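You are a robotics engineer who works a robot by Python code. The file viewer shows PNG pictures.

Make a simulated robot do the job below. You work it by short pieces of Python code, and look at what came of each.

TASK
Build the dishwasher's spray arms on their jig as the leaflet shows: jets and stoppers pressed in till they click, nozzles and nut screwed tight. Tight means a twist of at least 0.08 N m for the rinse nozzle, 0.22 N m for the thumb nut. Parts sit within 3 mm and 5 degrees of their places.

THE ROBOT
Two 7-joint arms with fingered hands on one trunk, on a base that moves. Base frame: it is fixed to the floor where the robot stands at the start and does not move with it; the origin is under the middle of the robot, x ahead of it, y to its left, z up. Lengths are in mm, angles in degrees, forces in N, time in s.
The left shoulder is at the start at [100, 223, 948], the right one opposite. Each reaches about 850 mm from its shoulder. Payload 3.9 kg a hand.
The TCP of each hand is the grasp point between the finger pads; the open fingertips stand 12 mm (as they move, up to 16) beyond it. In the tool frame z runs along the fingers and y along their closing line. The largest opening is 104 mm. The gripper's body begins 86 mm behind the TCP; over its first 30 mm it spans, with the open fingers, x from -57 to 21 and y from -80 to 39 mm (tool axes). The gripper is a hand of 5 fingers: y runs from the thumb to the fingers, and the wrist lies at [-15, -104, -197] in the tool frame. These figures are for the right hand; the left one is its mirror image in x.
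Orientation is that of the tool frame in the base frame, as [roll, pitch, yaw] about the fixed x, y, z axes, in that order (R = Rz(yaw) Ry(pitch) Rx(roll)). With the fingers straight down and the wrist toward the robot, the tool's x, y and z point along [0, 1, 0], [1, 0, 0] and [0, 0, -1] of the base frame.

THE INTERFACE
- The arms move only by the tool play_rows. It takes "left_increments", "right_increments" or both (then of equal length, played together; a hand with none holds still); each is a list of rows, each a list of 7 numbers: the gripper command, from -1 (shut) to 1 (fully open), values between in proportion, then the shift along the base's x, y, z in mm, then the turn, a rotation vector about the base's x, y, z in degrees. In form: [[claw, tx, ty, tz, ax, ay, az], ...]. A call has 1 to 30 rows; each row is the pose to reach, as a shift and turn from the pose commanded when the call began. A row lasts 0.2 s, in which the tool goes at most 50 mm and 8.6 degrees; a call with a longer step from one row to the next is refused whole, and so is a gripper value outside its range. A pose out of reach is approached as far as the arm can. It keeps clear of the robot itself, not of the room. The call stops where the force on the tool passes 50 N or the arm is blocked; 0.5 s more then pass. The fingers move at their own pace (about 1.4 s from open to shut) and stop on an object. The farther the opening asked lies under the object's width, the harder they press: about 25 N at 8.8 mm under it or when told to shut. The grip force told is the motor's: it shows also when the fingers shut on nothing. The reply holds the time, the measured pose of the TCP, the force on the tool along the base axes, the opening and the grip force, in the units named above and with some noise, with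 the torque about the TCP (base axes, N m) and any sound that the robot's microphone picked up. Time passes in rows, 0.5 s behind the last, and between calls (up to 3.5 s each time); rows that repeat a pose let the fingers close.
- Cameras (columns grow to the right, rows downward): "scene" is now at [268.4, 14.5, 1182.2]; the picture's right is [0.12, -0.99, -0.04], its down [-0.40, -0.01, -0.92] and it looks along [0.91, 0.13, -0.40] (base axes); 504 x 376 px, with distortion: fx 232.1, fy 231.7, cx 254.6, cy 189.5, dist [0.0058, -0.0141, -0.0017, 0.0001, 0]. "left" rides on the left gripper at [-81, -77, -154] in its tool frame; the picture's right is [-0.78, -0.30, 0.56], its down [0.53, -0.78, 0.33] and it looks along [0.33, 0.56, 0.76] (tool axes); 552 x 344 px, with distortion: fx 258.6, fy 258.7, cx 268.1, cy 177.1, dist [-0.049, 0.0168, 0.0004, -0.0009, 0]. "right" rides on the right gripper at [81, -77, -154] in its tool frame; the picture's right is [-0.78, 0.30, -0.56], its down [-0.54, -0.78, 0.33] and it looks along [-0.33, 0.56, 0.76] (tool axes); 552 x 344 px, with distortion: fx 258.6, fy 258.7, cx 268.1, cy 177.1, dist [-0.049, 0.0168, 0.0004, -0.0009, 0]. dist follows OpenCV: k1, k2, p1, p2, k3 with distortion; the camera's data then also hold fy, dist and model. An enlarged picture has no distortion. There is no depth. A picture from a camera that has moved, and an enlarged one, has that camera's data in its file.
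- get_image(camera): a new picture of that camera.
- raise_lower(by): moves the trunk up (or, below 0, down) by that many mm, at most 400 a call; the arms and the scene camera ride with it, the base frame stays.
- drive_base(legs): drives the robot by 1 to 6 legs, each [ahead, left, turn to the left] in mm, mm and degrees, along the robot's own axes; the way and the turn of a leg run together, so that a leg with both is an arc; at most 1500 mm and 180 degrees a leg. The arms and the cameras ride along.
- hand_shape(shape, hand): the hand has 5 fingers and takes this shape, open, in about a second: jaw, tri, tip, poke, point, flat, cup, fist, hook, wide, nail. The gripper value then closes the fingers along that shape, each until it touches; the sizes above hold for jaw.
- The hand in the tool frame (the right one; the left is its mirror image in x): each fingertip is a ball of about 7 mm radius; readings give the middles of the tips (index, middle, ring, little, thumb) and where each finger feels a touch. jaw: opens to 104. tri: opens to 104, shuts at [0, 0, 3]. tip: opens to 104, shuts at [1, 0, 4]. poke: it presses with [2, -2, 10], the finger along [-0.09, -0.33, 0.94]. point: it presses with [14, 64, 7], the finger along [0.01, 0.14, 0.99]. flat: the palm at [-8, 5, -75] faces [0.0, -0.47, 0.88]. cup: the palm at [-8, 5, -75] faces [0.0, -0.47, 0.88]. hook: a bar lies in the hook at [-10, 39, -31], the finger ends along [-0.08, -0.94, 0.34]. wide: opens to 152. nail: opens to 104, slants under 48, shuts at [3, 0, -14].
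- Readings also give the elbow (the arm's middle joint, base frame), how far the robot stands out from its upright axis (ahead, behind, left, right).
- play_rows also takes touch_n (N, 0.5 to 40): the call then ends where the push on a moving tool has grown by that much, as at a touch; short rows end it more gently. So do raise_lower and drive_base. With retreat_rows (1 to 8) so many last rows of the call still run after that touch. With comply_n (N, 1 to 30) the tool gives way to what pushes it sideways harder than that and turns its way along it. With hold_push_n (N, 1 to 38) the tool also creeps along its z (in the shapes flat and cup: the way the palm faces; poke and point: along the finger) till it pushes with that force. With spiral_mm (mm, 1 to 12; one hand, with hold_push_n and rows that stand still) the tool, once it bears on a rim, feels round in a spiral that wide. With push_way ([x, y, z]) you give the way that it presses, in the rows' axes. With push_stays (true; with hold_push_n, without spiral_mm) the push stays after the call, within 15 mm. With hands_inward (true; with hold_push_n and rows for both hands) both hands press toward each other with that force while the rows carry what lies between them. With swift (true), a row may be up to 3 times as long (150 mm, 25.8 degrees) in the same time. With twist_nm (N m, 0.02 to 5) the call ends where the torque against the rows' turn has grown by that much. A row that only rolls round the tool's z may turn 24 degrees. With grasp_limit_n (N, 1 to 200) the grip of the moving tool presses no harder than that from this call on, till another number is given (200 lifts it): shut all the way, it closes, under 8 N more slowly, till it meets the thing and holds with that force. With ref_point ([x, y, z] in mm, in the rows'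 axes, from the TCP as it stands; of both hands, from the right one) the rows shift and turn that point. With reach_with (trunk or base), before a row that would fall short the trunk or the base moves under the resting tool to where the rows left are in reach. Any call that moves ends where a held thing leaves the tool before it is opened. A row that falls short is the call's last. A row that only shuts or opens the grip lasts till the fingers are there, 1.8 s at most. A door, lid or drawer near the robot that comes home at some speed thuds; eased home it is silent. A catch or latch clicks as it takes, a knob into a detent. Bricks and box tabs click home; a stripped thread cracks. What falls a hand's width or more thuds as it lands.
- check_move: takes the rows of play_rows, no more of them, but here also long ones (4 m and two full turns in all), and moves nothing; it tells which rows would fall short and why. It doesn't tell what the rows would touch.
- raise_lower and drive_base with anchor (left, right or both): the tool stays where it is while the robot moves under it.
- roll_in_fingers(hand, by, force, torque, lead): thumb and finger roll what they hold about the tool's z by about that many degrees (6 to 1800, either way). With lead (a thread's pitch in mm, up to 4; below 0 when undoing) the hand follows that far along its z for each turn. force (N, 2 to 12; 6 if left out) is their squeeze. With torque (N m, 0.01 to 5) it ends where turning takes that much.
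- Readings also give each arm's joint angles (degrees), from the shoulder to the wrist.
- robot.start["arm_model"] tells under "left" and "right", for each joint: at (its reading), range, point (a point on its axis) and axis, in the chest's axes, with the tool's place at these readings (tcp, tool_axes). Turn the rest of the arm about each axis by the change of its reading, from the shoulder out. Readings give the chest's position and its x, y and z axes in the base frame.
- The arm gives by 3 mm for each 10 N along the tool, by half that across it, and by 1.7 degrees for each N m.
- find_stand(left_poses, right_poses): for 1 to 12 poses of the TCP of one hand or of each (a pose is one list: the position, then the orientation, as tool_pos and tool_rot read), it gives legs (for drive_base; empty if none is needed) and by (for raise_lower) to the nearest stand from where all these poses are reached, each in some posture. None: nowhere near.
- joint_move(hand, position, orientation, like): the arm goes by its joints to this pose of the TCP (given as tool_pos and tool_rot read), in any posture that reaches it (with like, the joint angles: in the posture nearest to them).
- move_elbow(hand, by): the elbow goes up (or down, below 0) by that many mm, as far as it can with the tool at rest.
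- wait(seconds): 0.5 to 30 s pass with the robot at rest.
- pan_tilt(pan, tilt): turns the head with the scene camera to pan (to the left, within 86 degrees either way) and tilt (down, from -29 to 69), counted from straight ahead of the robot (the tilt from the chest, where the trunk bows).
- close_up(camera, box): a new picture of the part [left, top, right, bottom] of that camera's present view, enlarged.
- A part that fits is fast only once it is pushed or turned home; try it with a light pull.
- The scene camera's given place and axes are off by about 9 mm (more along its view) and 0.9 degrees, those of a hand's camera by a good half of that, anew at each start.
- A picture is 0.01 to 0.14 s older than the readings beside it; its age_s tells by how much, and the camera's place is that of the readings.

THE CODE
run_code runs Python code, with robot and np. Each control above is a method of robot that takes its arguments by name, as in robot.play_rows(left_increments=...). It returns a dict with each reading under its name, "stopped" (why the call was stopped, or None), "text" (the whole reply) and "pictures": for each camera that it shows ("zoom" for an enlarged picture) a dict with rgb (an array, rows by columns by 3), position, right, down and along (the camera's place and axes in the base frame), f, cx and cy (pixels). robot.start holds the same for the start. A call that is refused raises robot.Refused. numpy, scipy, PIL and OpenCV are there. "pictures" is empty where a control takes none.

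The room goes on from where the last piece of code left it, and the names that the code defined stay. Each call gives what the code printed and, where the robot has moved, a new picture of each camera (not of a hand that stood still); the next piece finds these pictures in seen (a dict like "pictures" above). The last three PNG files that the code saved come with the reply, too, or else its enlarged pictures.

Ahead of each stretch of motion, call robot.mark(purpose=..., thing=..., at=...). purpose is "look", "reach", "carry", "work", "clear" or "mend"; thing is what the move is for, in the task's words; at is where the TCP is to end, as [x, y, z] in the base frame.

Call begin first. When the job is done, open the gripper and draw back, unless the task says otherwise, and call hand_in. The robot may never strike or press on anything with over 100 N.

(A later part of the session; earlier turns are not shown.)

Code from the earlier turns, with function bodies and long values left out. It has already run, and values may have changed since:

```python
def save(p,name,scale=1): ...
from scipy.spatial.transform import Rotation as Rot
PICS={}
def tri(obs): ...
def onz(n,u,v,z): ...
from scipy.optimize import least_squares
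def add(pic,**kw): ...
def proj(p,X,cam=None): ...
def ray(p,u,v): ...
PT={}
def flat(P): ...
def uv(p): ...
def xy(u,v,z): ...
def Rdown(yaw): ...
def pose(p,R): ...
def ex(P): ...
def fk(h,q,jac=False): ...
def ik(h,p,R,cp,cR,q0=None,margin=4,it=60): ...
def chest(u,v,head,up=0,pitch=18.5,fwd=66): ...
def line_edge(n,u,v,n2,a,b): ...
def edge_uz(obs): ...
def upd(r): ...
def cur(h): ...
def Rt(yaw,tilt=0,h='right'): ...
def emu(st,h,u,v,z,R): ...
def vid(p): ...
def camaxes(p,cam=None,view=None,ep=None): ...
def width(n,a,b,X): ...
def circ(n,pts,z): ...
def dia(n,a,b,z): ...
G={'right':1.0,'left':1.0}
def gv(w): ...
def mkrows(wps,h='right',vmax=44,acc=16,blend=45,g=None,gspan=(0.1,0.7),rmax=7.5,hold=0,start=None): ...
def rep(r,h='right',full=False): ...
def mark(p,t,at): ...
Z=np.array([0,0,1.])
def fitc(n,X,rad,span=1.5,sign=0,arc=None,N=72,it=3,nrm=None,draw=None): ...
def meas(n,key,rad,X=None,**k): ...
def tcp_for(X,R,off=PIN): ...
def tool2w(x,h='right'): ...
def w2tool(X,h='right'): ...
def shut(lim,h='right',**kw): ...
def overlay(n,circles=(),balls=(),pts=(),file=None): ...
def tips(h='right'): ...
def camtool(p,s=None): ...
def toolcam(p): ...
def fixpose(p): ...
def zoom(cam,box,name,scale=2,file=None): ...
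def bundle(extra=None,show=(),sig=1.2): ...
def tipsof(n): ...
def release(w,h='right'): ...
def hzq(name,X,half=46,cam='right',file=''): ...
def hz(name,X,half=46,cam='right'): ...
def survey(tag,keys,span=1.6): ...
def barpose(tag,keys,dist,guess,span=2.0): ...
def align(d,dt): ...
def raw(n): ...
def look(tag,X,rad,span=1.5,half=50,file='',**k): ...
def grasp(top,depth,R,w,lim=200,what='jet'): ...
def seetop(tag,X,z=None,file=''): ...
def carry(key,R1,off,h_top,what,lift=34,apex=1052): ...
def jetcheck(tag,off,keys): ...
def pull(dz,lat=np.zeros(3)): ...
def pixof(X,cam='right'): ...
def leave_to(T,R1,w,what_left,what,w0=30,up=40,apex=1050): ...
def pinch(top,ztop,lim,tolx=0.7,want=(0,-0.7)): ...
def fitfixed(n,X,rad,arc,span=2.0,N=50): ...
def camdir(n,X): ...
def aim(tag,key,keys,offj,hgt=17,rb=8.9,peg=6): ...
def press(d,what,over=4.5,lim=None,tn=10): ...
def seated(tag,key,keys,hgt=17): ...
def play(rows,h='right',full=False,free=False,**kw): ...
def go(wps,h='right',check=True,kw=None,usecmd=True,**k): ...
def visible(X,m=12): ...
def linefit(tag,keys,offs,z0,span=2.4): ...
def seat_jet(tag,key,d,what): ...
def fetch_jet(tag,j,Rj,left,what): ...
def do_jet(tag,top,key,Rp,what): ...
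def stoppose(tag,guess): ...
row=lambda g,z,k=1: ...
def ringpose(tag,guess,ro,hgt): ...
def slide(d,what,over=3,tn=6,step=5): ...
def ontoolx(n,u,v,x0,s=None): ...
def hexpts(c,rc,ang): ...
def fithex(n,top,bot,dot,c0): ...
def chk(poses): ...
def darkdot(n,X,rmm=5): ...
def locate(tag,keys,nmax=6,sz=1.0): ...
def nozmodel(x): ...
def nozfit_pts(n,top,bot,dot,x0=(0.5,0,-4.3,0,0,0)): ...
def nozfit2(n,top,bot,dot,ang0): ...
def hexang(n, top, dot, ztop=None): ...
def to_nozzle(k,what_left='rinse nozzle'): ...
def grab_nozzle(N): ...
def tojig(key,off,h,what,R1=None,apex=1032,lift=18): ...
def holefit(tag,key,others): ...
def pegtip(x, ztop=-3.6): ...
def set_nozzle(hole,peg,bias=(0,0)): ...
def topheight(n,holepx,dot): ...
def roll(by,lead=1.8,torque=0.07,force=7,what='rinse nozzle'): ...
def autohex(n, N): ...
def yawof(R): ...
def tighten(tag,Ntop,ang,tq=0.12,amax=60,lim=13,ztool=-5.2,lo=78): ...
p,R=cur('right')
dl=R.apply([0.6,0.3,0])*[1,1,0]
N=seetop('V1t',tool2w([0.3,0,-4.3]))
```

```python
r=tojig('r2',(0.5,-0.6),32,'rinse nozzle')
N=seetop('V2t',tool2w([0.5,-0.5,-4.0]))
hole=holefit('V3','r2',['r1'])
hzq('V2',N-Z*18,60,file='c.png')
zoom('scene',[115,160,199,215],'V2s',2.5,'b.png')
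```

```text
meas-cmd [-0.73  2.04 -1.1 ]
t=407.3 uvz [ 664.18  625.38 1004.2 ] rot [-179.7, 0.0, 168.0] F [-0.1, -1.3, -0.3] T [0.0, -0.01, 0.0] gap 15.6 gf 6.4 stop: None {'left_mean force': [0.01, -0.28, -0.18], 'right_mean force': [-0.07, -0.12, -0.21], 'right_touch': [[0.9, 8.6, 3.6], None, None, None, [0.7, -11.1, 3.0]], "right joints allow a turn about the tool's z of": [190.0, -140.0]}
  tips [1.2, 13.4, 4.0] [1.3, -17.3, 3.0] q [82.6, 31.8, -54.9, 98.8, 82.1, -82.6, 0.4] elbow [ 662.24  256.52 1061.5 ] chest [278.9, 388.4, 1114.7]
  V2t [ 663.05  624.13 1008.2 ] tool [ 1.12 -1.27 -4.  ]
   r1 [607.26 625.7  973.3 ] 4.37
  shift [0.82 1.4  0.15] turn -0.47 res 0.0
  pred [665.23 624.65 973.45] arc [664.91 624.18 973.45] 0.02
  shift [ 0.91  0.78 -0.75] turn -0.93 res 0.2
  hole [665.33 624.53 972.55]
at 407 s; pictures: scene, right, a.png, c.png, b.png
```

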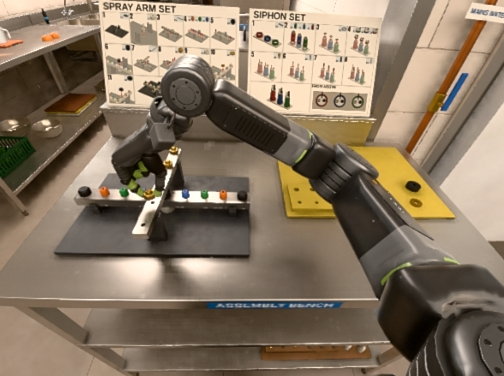

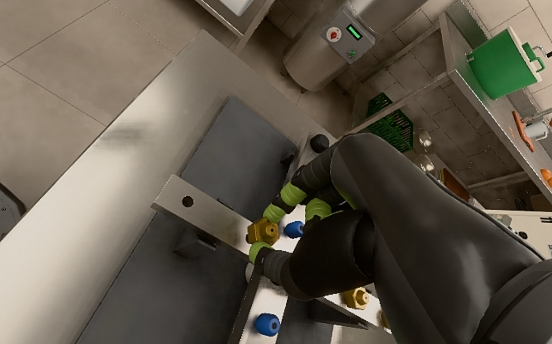

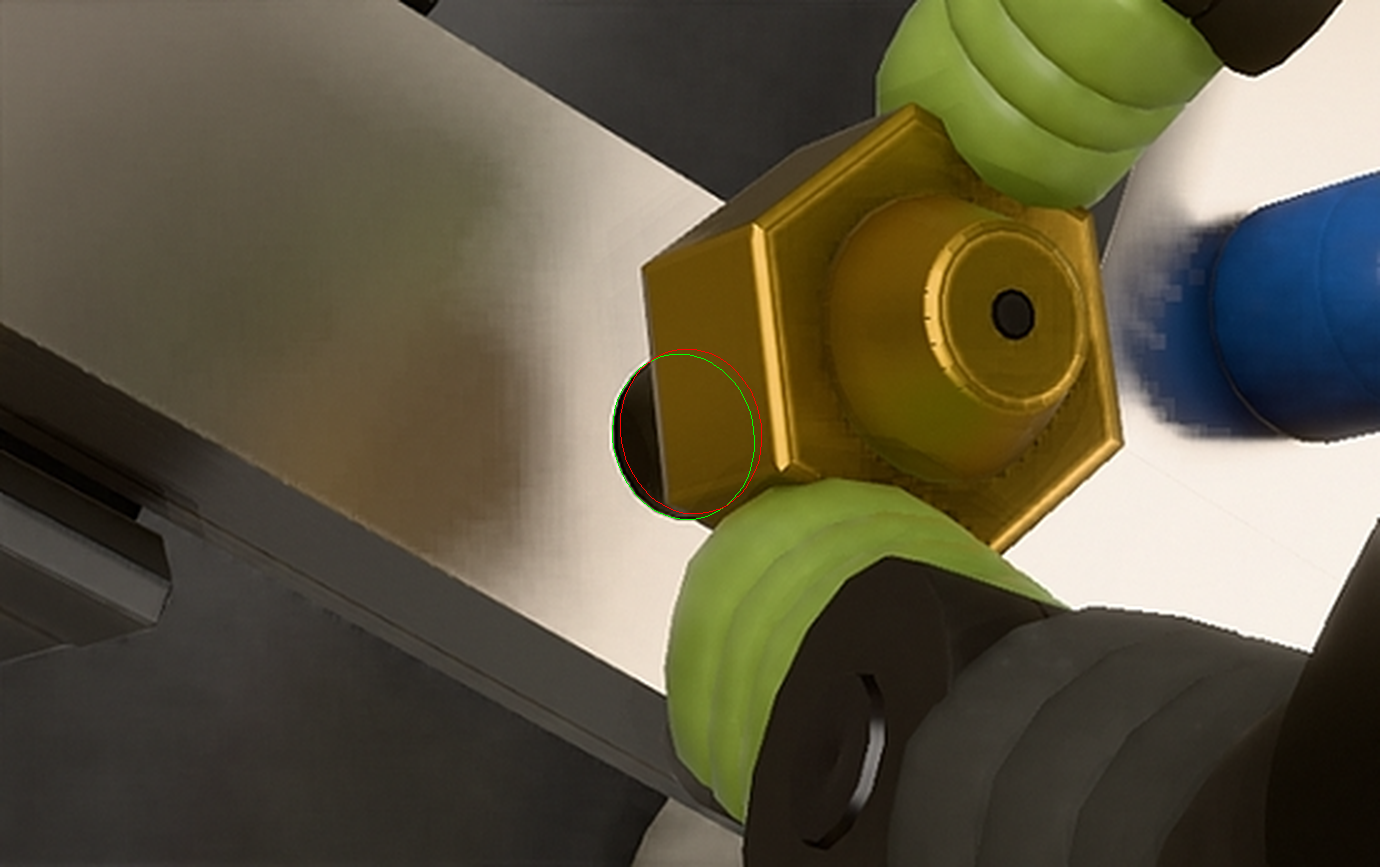

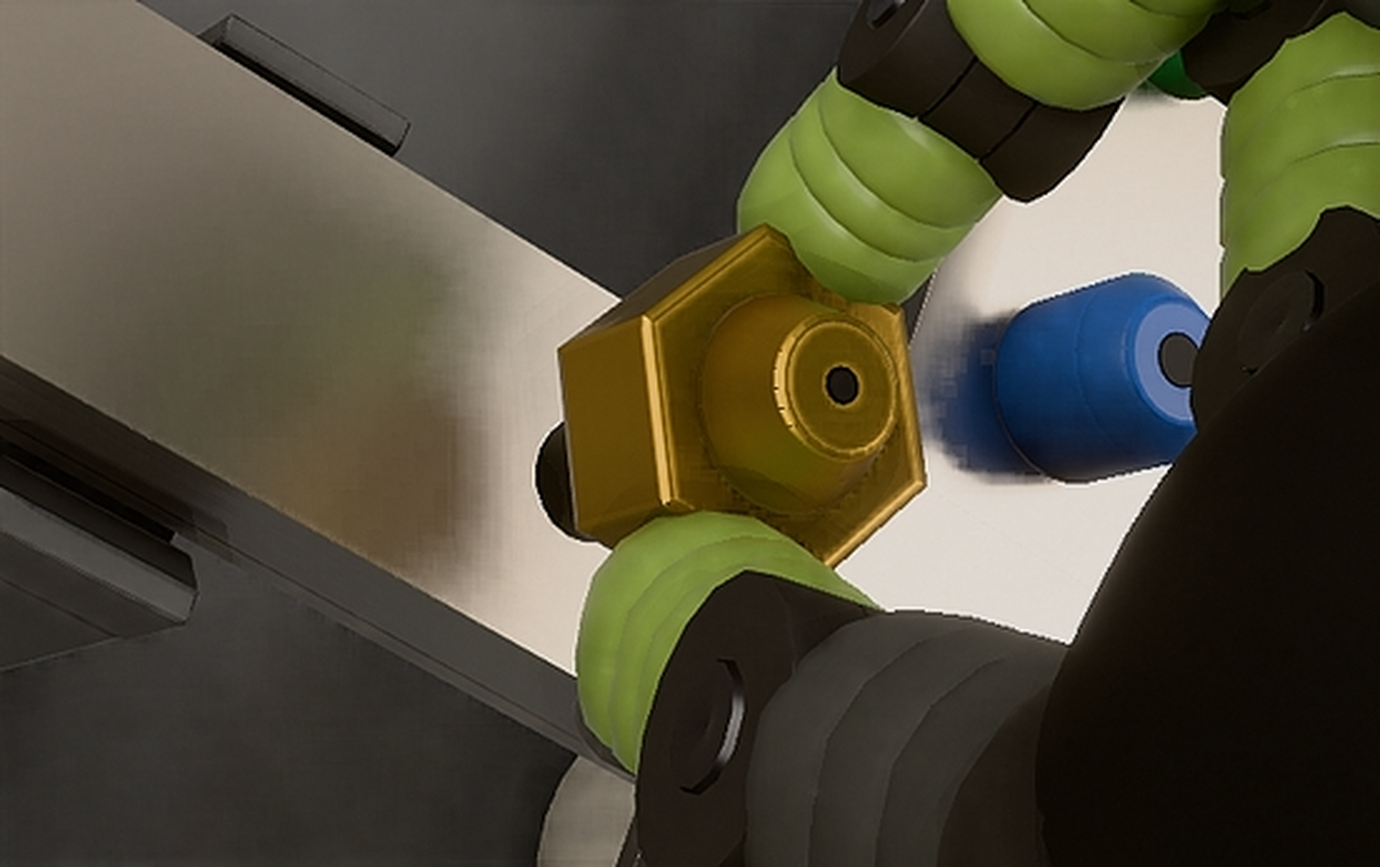

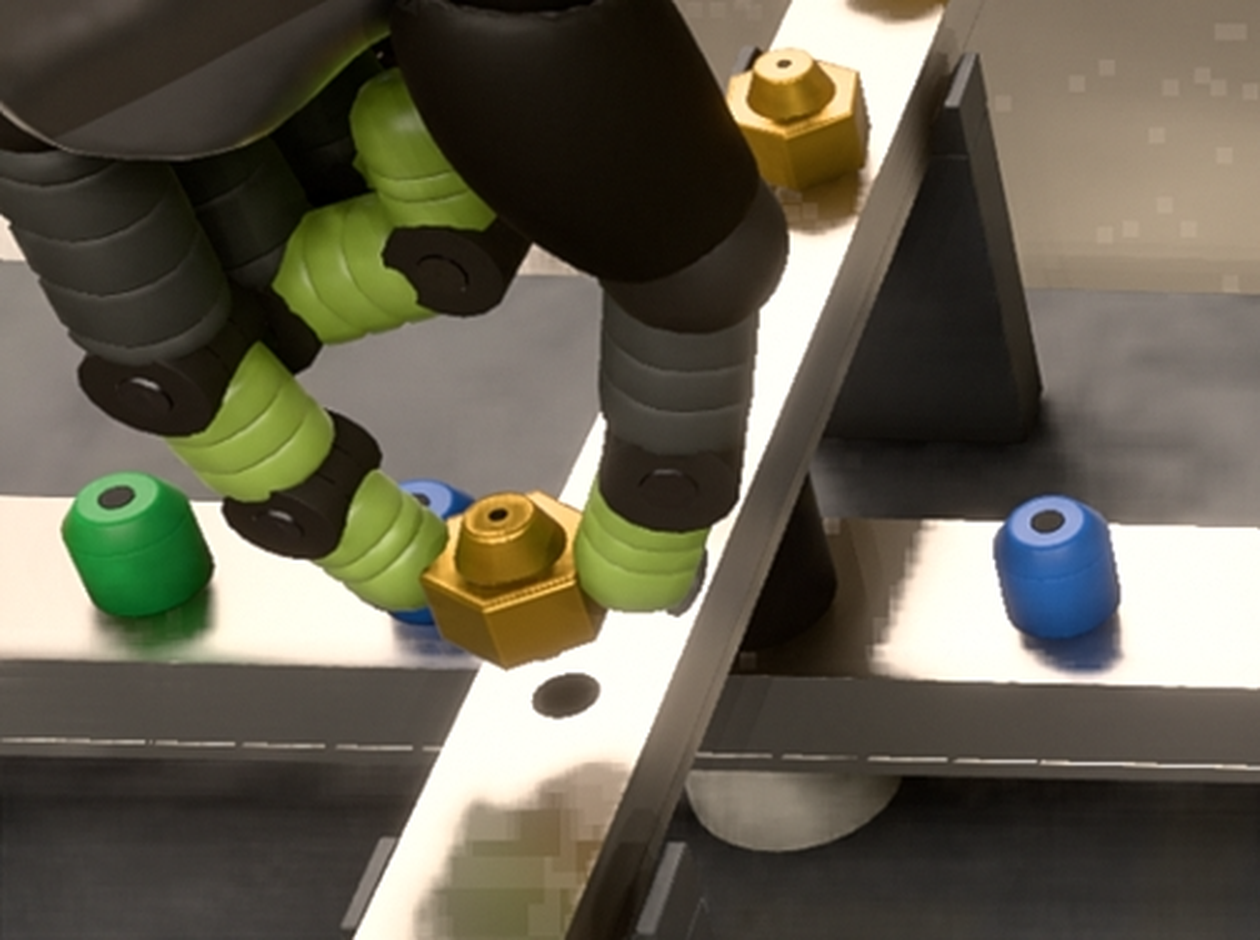

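```python
x=nozfit_pts('V2',[(767,224),(902,307),(926,485),(664,506),(642,316)],[(558,349),(577,533)],(842,384))
print(pegtip(x))
r=set_nozzle(hole,pegtip(x),(-0.15,-0.5))
N=seetop('V4t',tool2w([1,-1,-4.0]))
hzq('V4',N-Z*14,50,file='a.png')
zoom('scene',[115,160,199,215],'V4s',2.5,'b.png')
```

```text
[ 0.83 -1.01 -3.39  0.5  -0.13  0.19] 2.1
[ 0.89 -1.33 20.4 ]
[ 1.89  0.08 -0.  ] 14.846848671872749
  meas-cmd [0. 0. 0.]
t=409.4 uvz [665.97 625.14 991.5 ] rot [-179.6, 0.0, 168.0] F [0.5, -1.0, -0.9] T [-0.01, 0.01, 0.0] gap 15.3 gf 5.6 stop: stopped in row 8 (right hand): the force on the tool changed by as much as was asked; the commanded pose now lies on the row's line, as far along as the tool got {'right_touch': [[0.9, 9.0, 4.4], None, None, None, [1.3, -11.3, 3.0]], "right joints allow a turn about the tool's z of": [190.0, -140.0], 'stopped in row 8 (right hand)': "the force on the tool changed by as much as was asked; the commanded pose now lies on the row's line, as far along as the tool got"}
  tips [1.2, 13.4, 4.0] [1.3, -17.3, 3.0] q [81.1, 32.2, -55.3, 99.2, 81.2, -81.5, -0.1] elbow [ 657.97  250.53 1052.6 ] chest [279.0, 388.4, 1114.7]
  went 12.7 of 14.8
  V4t [664.88 623.94 995.51] tool [ 1.08 -1.23 -4.  ]
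at 409 s; pictures: scene, right, a.png, b.png
```

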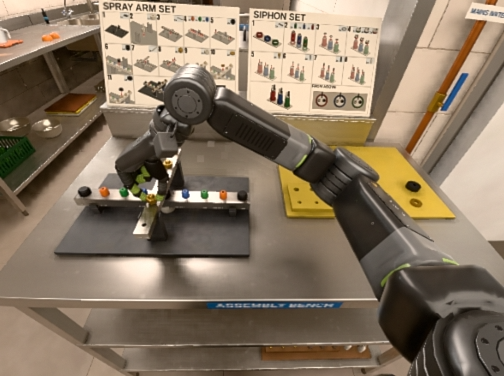

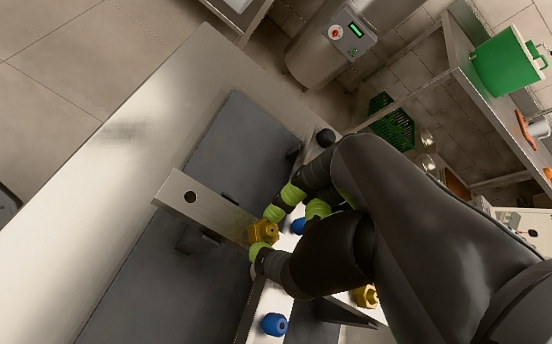

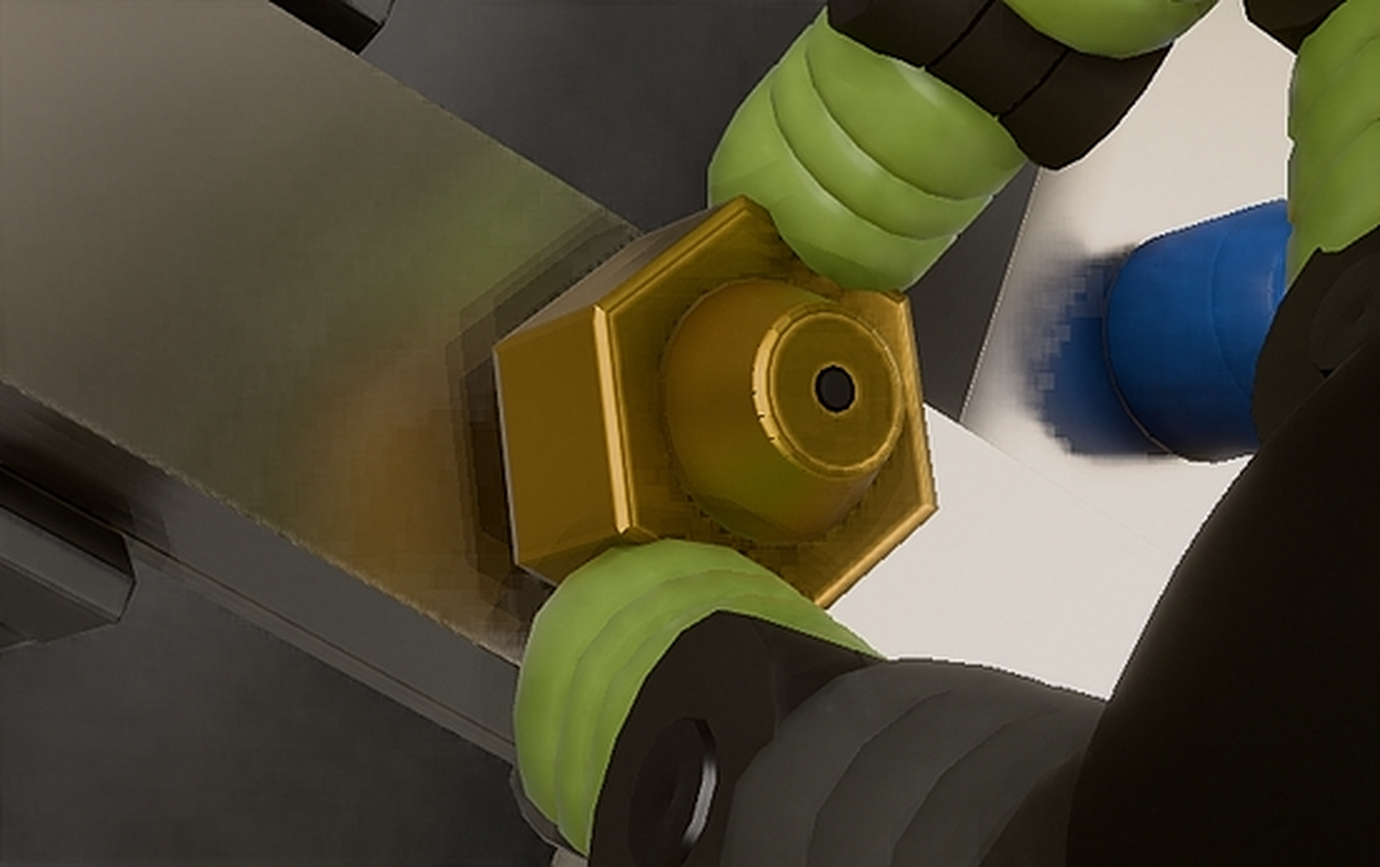

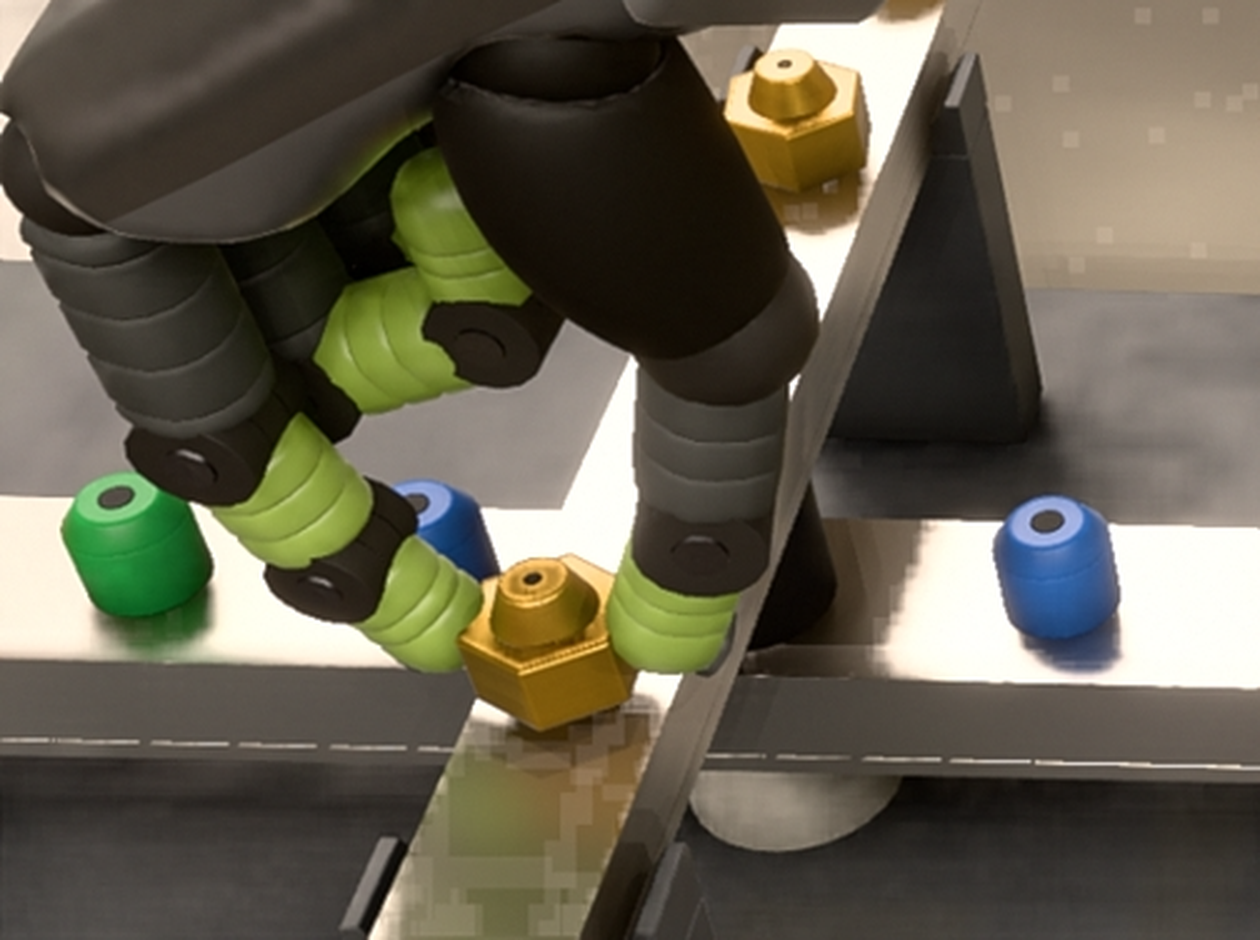

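```python
h=topheight('V4s',(566,694),(532,579));print(h)
if h[0]<22.3:
    r=roll(800,lead=1.9)
    N=seetop('V5t',N-Z*4.5,z=990.6)
    hzq('V5',N-Z*10,50,file='a.png');ang=autohex('V5',N);print(ang)
    zoom('scene',[115,160,199,215],'V5s',2.5,'b.png')
```

```text
(np.float64(21.7), array([-5.8, -0.1]))
t=447.4 uvz [666.14 622.83 988.8 ] rot [-179.7, 0.0, 168.0] F [-0.2, -0.3, 0.0] T [0.02, 0.02, 0.0] gap 22.1 gf 0.0 stop: None {'fingers rolled': 804.0, 'strokes': 19}
  tips [9.2, 16.9, 3.9] [-6.8, -18.6, 2.6] q [80.6, 32.4, -55.3, 99.4, 81.0, -81.2, -0.3] elbow [ 658.21  249.87 1048.4 ] chest [278.9, 388.4, 1114.7]
  V5t [665.16 621.71 990.6 ] tool [ 0.98 -1.13 -1.79]
27.0
at 447 s; pictures: scene, right, a.png, b.png
```

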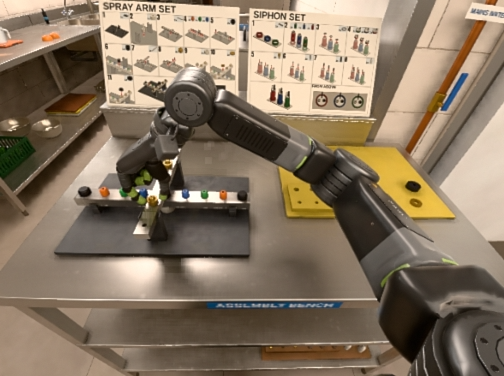

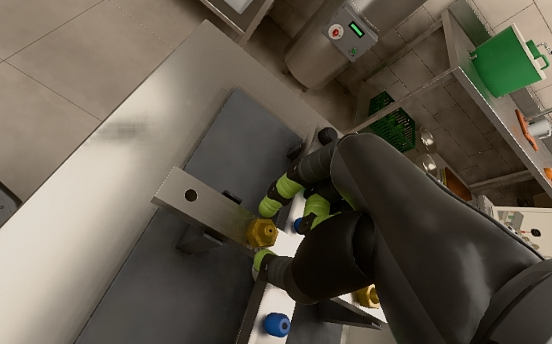

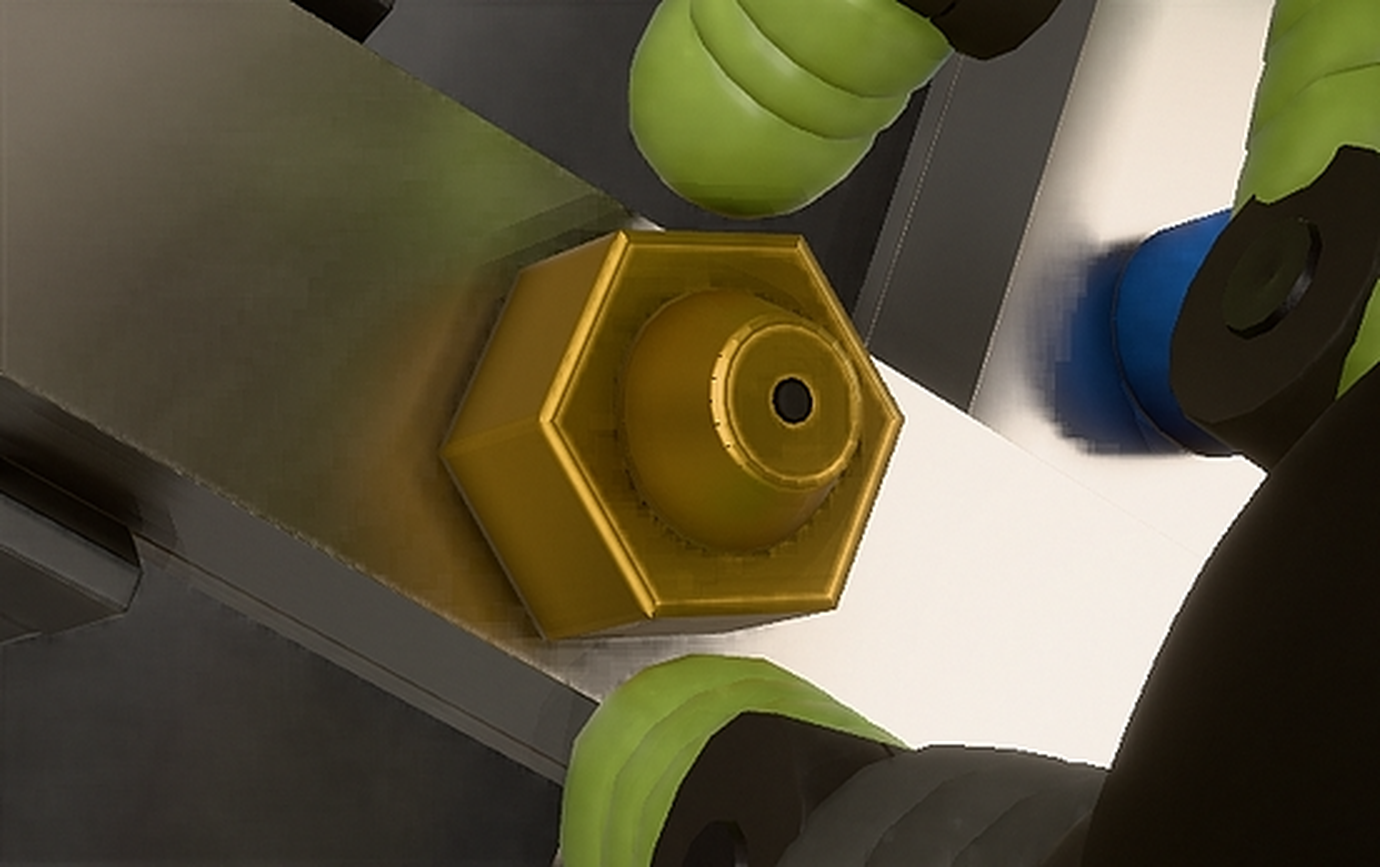

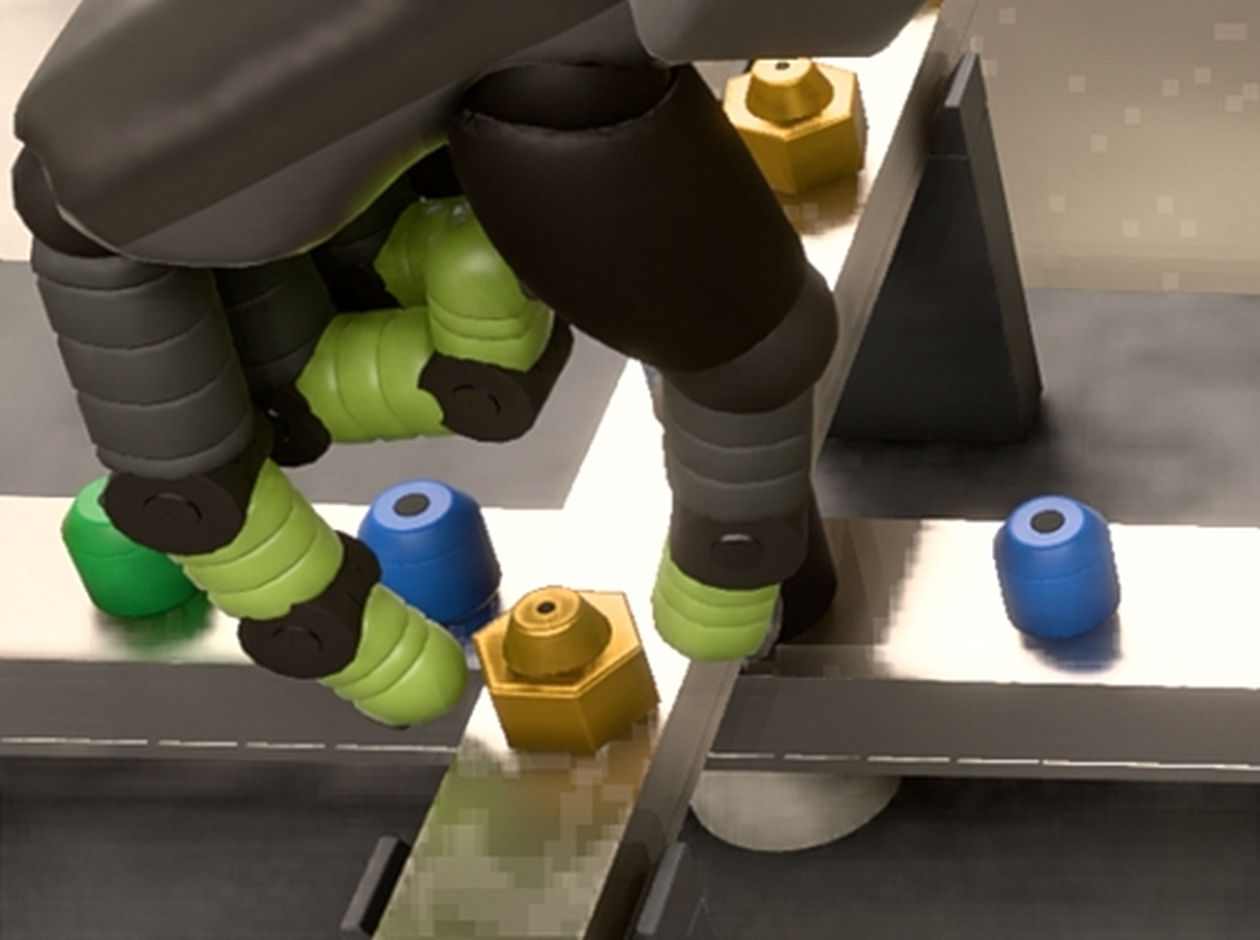

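```python
print(topheight('V5s',(569,696),(546,607)))
def noz_by_hole(tagdot,N,khole,dist):
    q=proj(tagdot,N);n=tagdot+khole;hzq(n,PT[khole],50);raw(n);X=fitc(n,fitc(n,PT[khole],4.4,span=3.2,it=2)[0],4.4)[0];qh=proj(n,X)
    f=lambda z:[np.linalg.norm((onz(tagdot,*q,z[0]+17.2)-onz(n,*qh,z[0]))[:2])-dist]
    z=least_squares(f,[973.3]).x[0];Y=onz(tagdot,*q,z+17.2);print('  arm top',round(z,2),'nozzle',uv(Y),'tool',w2tool(Y));return Y
Y=noz_by_hole('V5t',N,'r1',58)
```

```text
(np.float64(16.9), array([-7.7, -0. ]))
  arm top 973.96 nozzle [664.85 621.45 991.16] tool [ 1.28 -1.39 -2.36]
at 447 s; pictures: 1292_zoom.png
```

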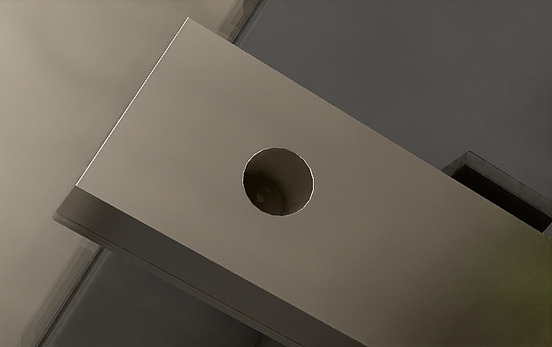

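```python
r,N=tighten('V7',Y,27.0,ztool=-5.0)
```

```text
yaw 89.7 -> 117.0 shift [-1.72 -1.62 -2.64]
  meas-cmd [ 0.15  1.3  -0.76]
t=449.9 uvz [664.57 622.5  985.4 ] rot [-179.8, -0.2, -164.5] F [-0.2, 1.9, 0.4] T [0.01, -0.01, -0.03] gap 18.6 gf 6.0 stop: None {'left_mean force': [0.34, 0.17, -0.03], 'right_mean force': [0.23, 0.45, 0.34], 'right_touch': [[1.3, 13.4, 7.0], None, None, None, [-0.6, -8.3, 1.7]], "right joints allow a turn about the tool's z of": [220.0, -120.0]}
  meas-cmd [0. 0. 0.]
t=454.2 uvz [664.77 622.54 985.4 ] rot [-179.3, -0.3, 170.0] F [-0.5, 0.3, 0.8] T [0.02, 0.02, 0.13] gap 16.3 gf 13.4 stop: stopped in row 11 (right hand): the torque grew by the amount asked; the commanded pose is now the measured one {'right_touch': [[0.4, 10.9, 4.0], None, None, None, [1.1, -9.3, 2.1]], "right joints allow a turn about the tool's z of": [200.0, -140.0], 'stopped in row 11 (right hand)': 'the torque grew by the amount asked; the commanded pose is now the measured one'}
  tips [0.6, 15.5, 3.8] [0.3, -15.8, 3.1] q [80.7, 32.5, -55.6, 98.9, 82.2, -81.1, -2.3] elbow [ 656.65  248.52 1047.4 ] chest [281.0, 387.8, 1113.0]
  V7t [665.03 622.39 991.16] tool [-0.23 -0.23 -5.76]
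  hex 11.0 hand yaw 91.7
at 454 s; pictures: scene, right, a.png
```

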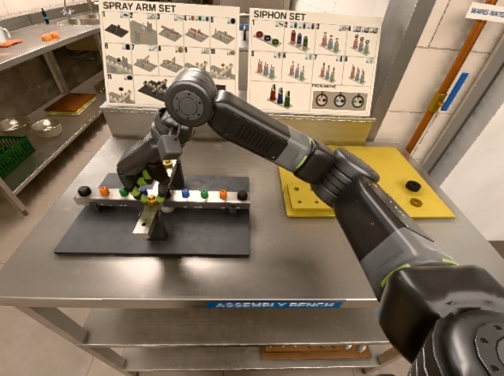

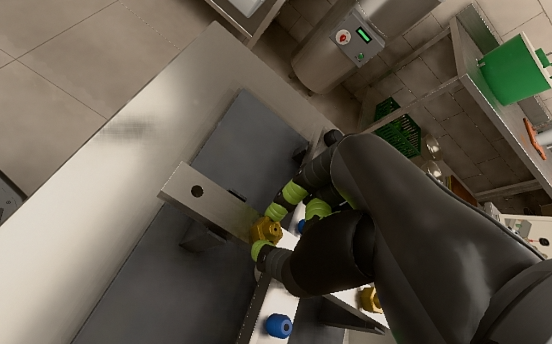

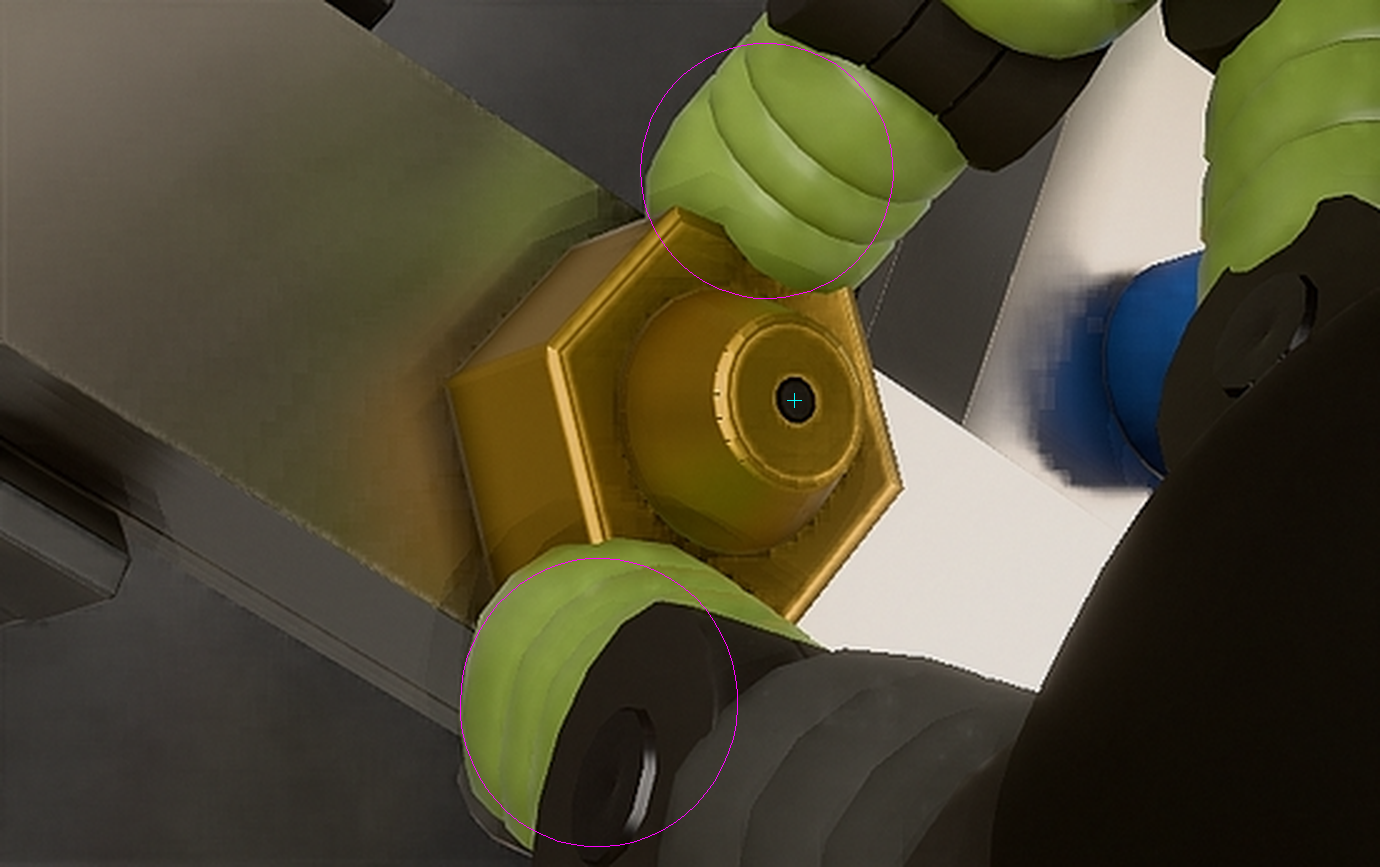

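```python
r=upd(robot.wait(seconds=0.5));rep(r)
```

```text
t=454.7 uvz [664.85 622.66 985.4 ] rot [-179.3, -0.3, 170.0] F [-0.7, 1.0, 0.5] T [0.0, 0.02, 0.15] gap 16.3 gf 12.8 stop: None {'left_mean force': [0.28, 0.03, 0.28], 'right_mean force': [-1.02, 0.81, 0.28], 'right_touch': [[-0.5, 10.8, 4.3], None, None, None, [1.2, -10.0, 3.1]]}
at 455 s; pictures: scene
```

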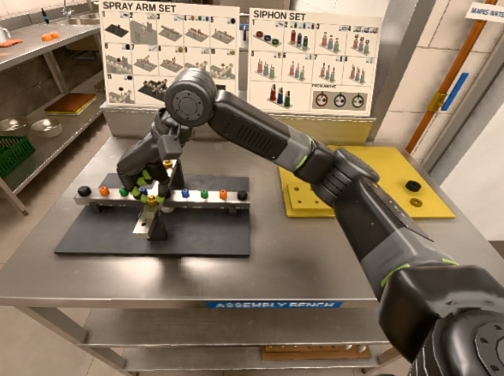

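```python
N=to_nozzle('n4')
print(autohex('Tn4',N))
```

```text
meas-cmd [ 0.33 -0.14 -0.1 ]
t=456.2 uvz [665.1  622.41 985.3 ] rot [-179.2, -0.1, 169.7] F [-1.0, -0.1, -1.0] T [-0.01, 0.01, 0.0] gap 30.7 gf 0.1 stop: None {'left_mean force': [0.24, 0.11, -0.18], 'right_mean force': [-0.16, -0.06, 0.45], "right joints allow a turn about the tool's z of": [200.0, -140.0]}
  meas-cmd [ 0.85 -0.04  1.  ]
t=461.2 uvz [793.81  66.97 917.3 ] rot [179.9, -0.3, 108.2] F [0.3, 0.0, -0.8] T [-0.01, 0.01, -0.01] gap 31.2 gf 0.0 stop: None {'left_mean force': [0.1, -0.08, -0.28], 'right_mean force': [-0.2, 0.1, 0.01], "right joints allow a turn about the tool's z of": [120.0, -100.0]}
  tips [-0.2, 22.1, 3.2] [0.4, -23.7, 3.4] q [65.8, 110.3, -71.1, 95.6, 112.3, -44.7, -21.5] elbow [ 416.19  -57.91 1163.4 ] chest [278.2, 385.7, 1114.6]
  fail n3
  locate [ 1.1  -0.01  0.59] ['h2', 'hj2', 'hj3', 'ub'] res 0.8
  Tn4t [794.29  67.51 918.91] tool [ 0.24  0.68 -1.6 ]
0.0
at 461 s; pictures: scene, right, a.png
```

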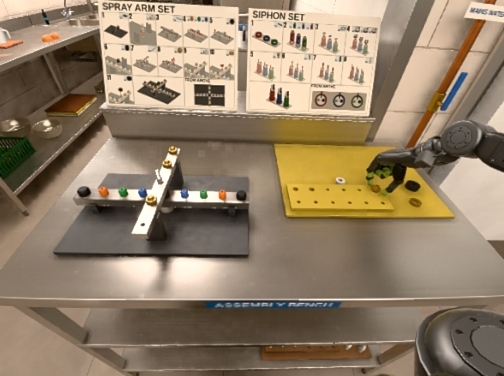

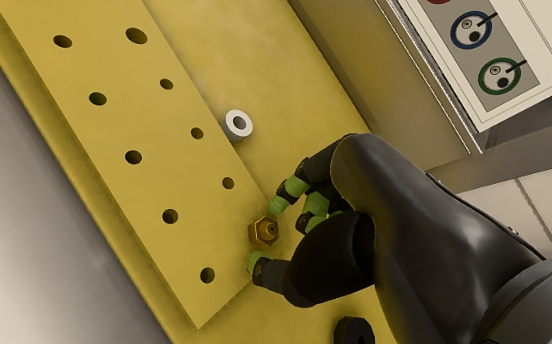

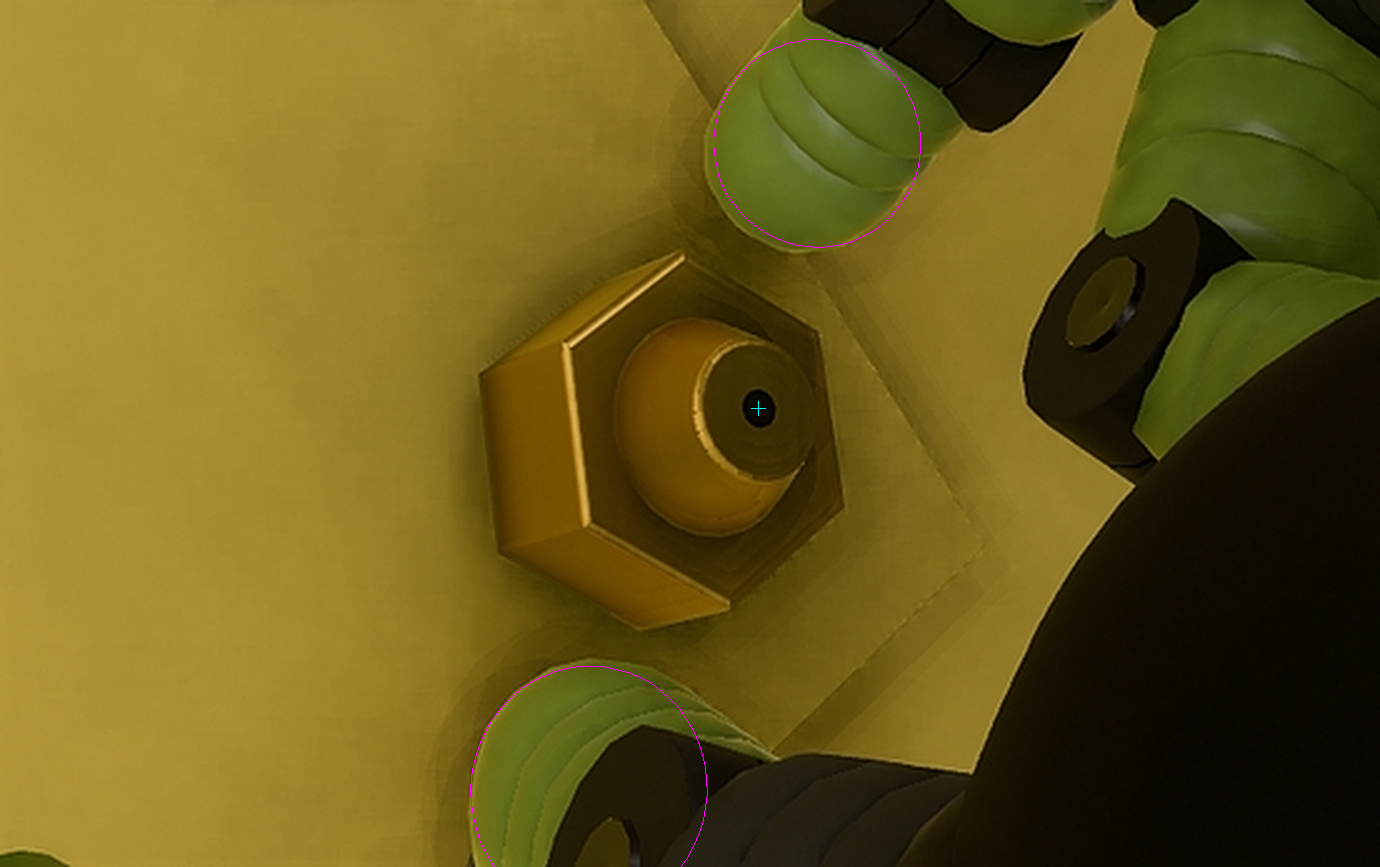

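```python
p,R=cur('right');mark('reach','rinse nozzle',p-Z*2.6)
r=play([[G['right'],0,0,-1.2,0,0,0]]*3+[[-1,0,0,-1.2,0,0,0]],full=True,grasp_limit_n=6,hold_push_n=2)
N=seetop('W1t',tool2w([0.3,0,-4.3]))
t=locate('W1',['h2','hj2','hj3','ub'],sz=3);print(w2tool(PT['n4']+t))
hzq('W1',N-Z*8,60);overlay('W1',balls=tips(),pts=[N],file='a.png')
```

```text
meas-cmd [0. 0. 0.]
t=462.7 uvz [794.02  67.93 915.5 ] rot [179.8, -0.3, 108.2] F [-0.1, 0.1, 1.5] T [0.02, -0.03, 0.0] gap 14.2 gf 5.6 stop: None {'left_mean force': [-0.17, -0.03, -0.2], 'right_mean force': [0.16, 0.07, 1.68], 'right_touch': [[2.5, 13.4, 8.7], None, None, None, [0.5, -10.0, 3.2]], "right joints allow a turn about the tool's z of": [120.0, -100.0]}
  tips [0.9, 15.3, 5.0] [-0.2, -17.5, 2.9] q [65.8, 110.2, -71.5, 95.5, 112.5, -44.2, -21.7] elbow [ 416.41  -55.   1160.4 ] chest [278.0, 386.1, 1114.6]
  W1t [793.47  67.74 919.8 ] tool [ 0.13 -0.56 -4.3 ]
  locate [ 0.89 -0.02  0.64] ['h2', 'hj2', 'hj3', 'ub'] res 0.9
[-0.36 -0.42 -3.46]
at 463 s; pictures: scene, right, a.png
```

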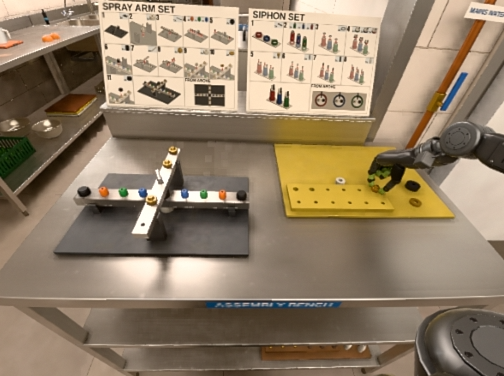

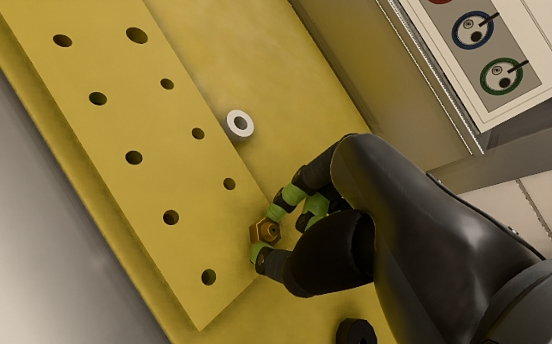

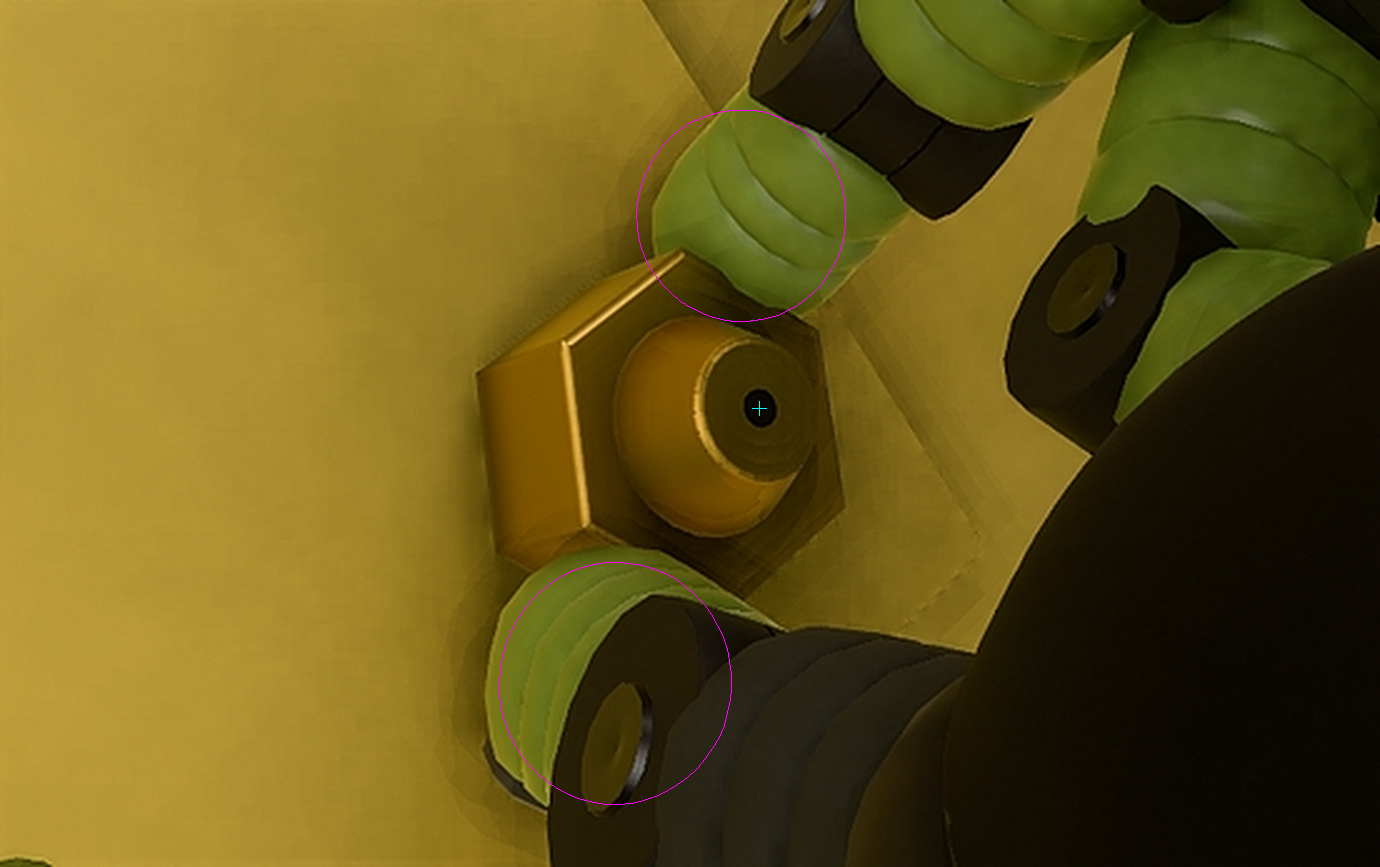

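```python
hzq('W1nut',PT['nut']-Z*8,46);hzq('W1ub',PT['ub']-Z*5,46)
r=tojig('r1',(0.0,-0.4),32,'rinse nozzle')
N=seetop('W2t',tool2w([0.0,-0.5,-3.8]))
hzq('W2',N-Z*18,60,file='c.png')
zoom('scene',[100,185,184,240],'W2s',2.5,'b.png')
save(PICS['W1nut'],'a.png',2.5)
```

```text
meas-cmd [-1.12 -0.86 -2.4 ]
t=467.4 uvz [ 605.28  622.78 1002.9 ] rot [179.8, 0.4, 167.8] F [0.7, -0.6, 0.0] T [-0.04, -0.02, 0.0] gap 15.9 gf 6.3 stop: None {'left_mean force': [-0.05, -0.08, 0.1], 'right_mean force': [-0.04, -0.11, -0.63], 'right_touch': [[-0.6, 10.4, 4.4], None, None, None, [0.3, -10.1, 3.5]], "right joints allow a turn about the tool's z of": [190.0, -170.0]}
  tips [0.2, 13.0, 4.1] [1.2, -15.7, 2.9] q [81.2, 31.6, -55.2, 110.7, 78.8, -83.3, 11.9] elbow [ 657.67  255.88 1048.3 ] chest [279.6, 387.4, 1113.2]
  W2t [ 605.63  622.55 1006.7 ] tool [-0.37 -0.21 -3.8 ]
at 467 s; pictures: scene, right, c.png, b.png, a.png
```

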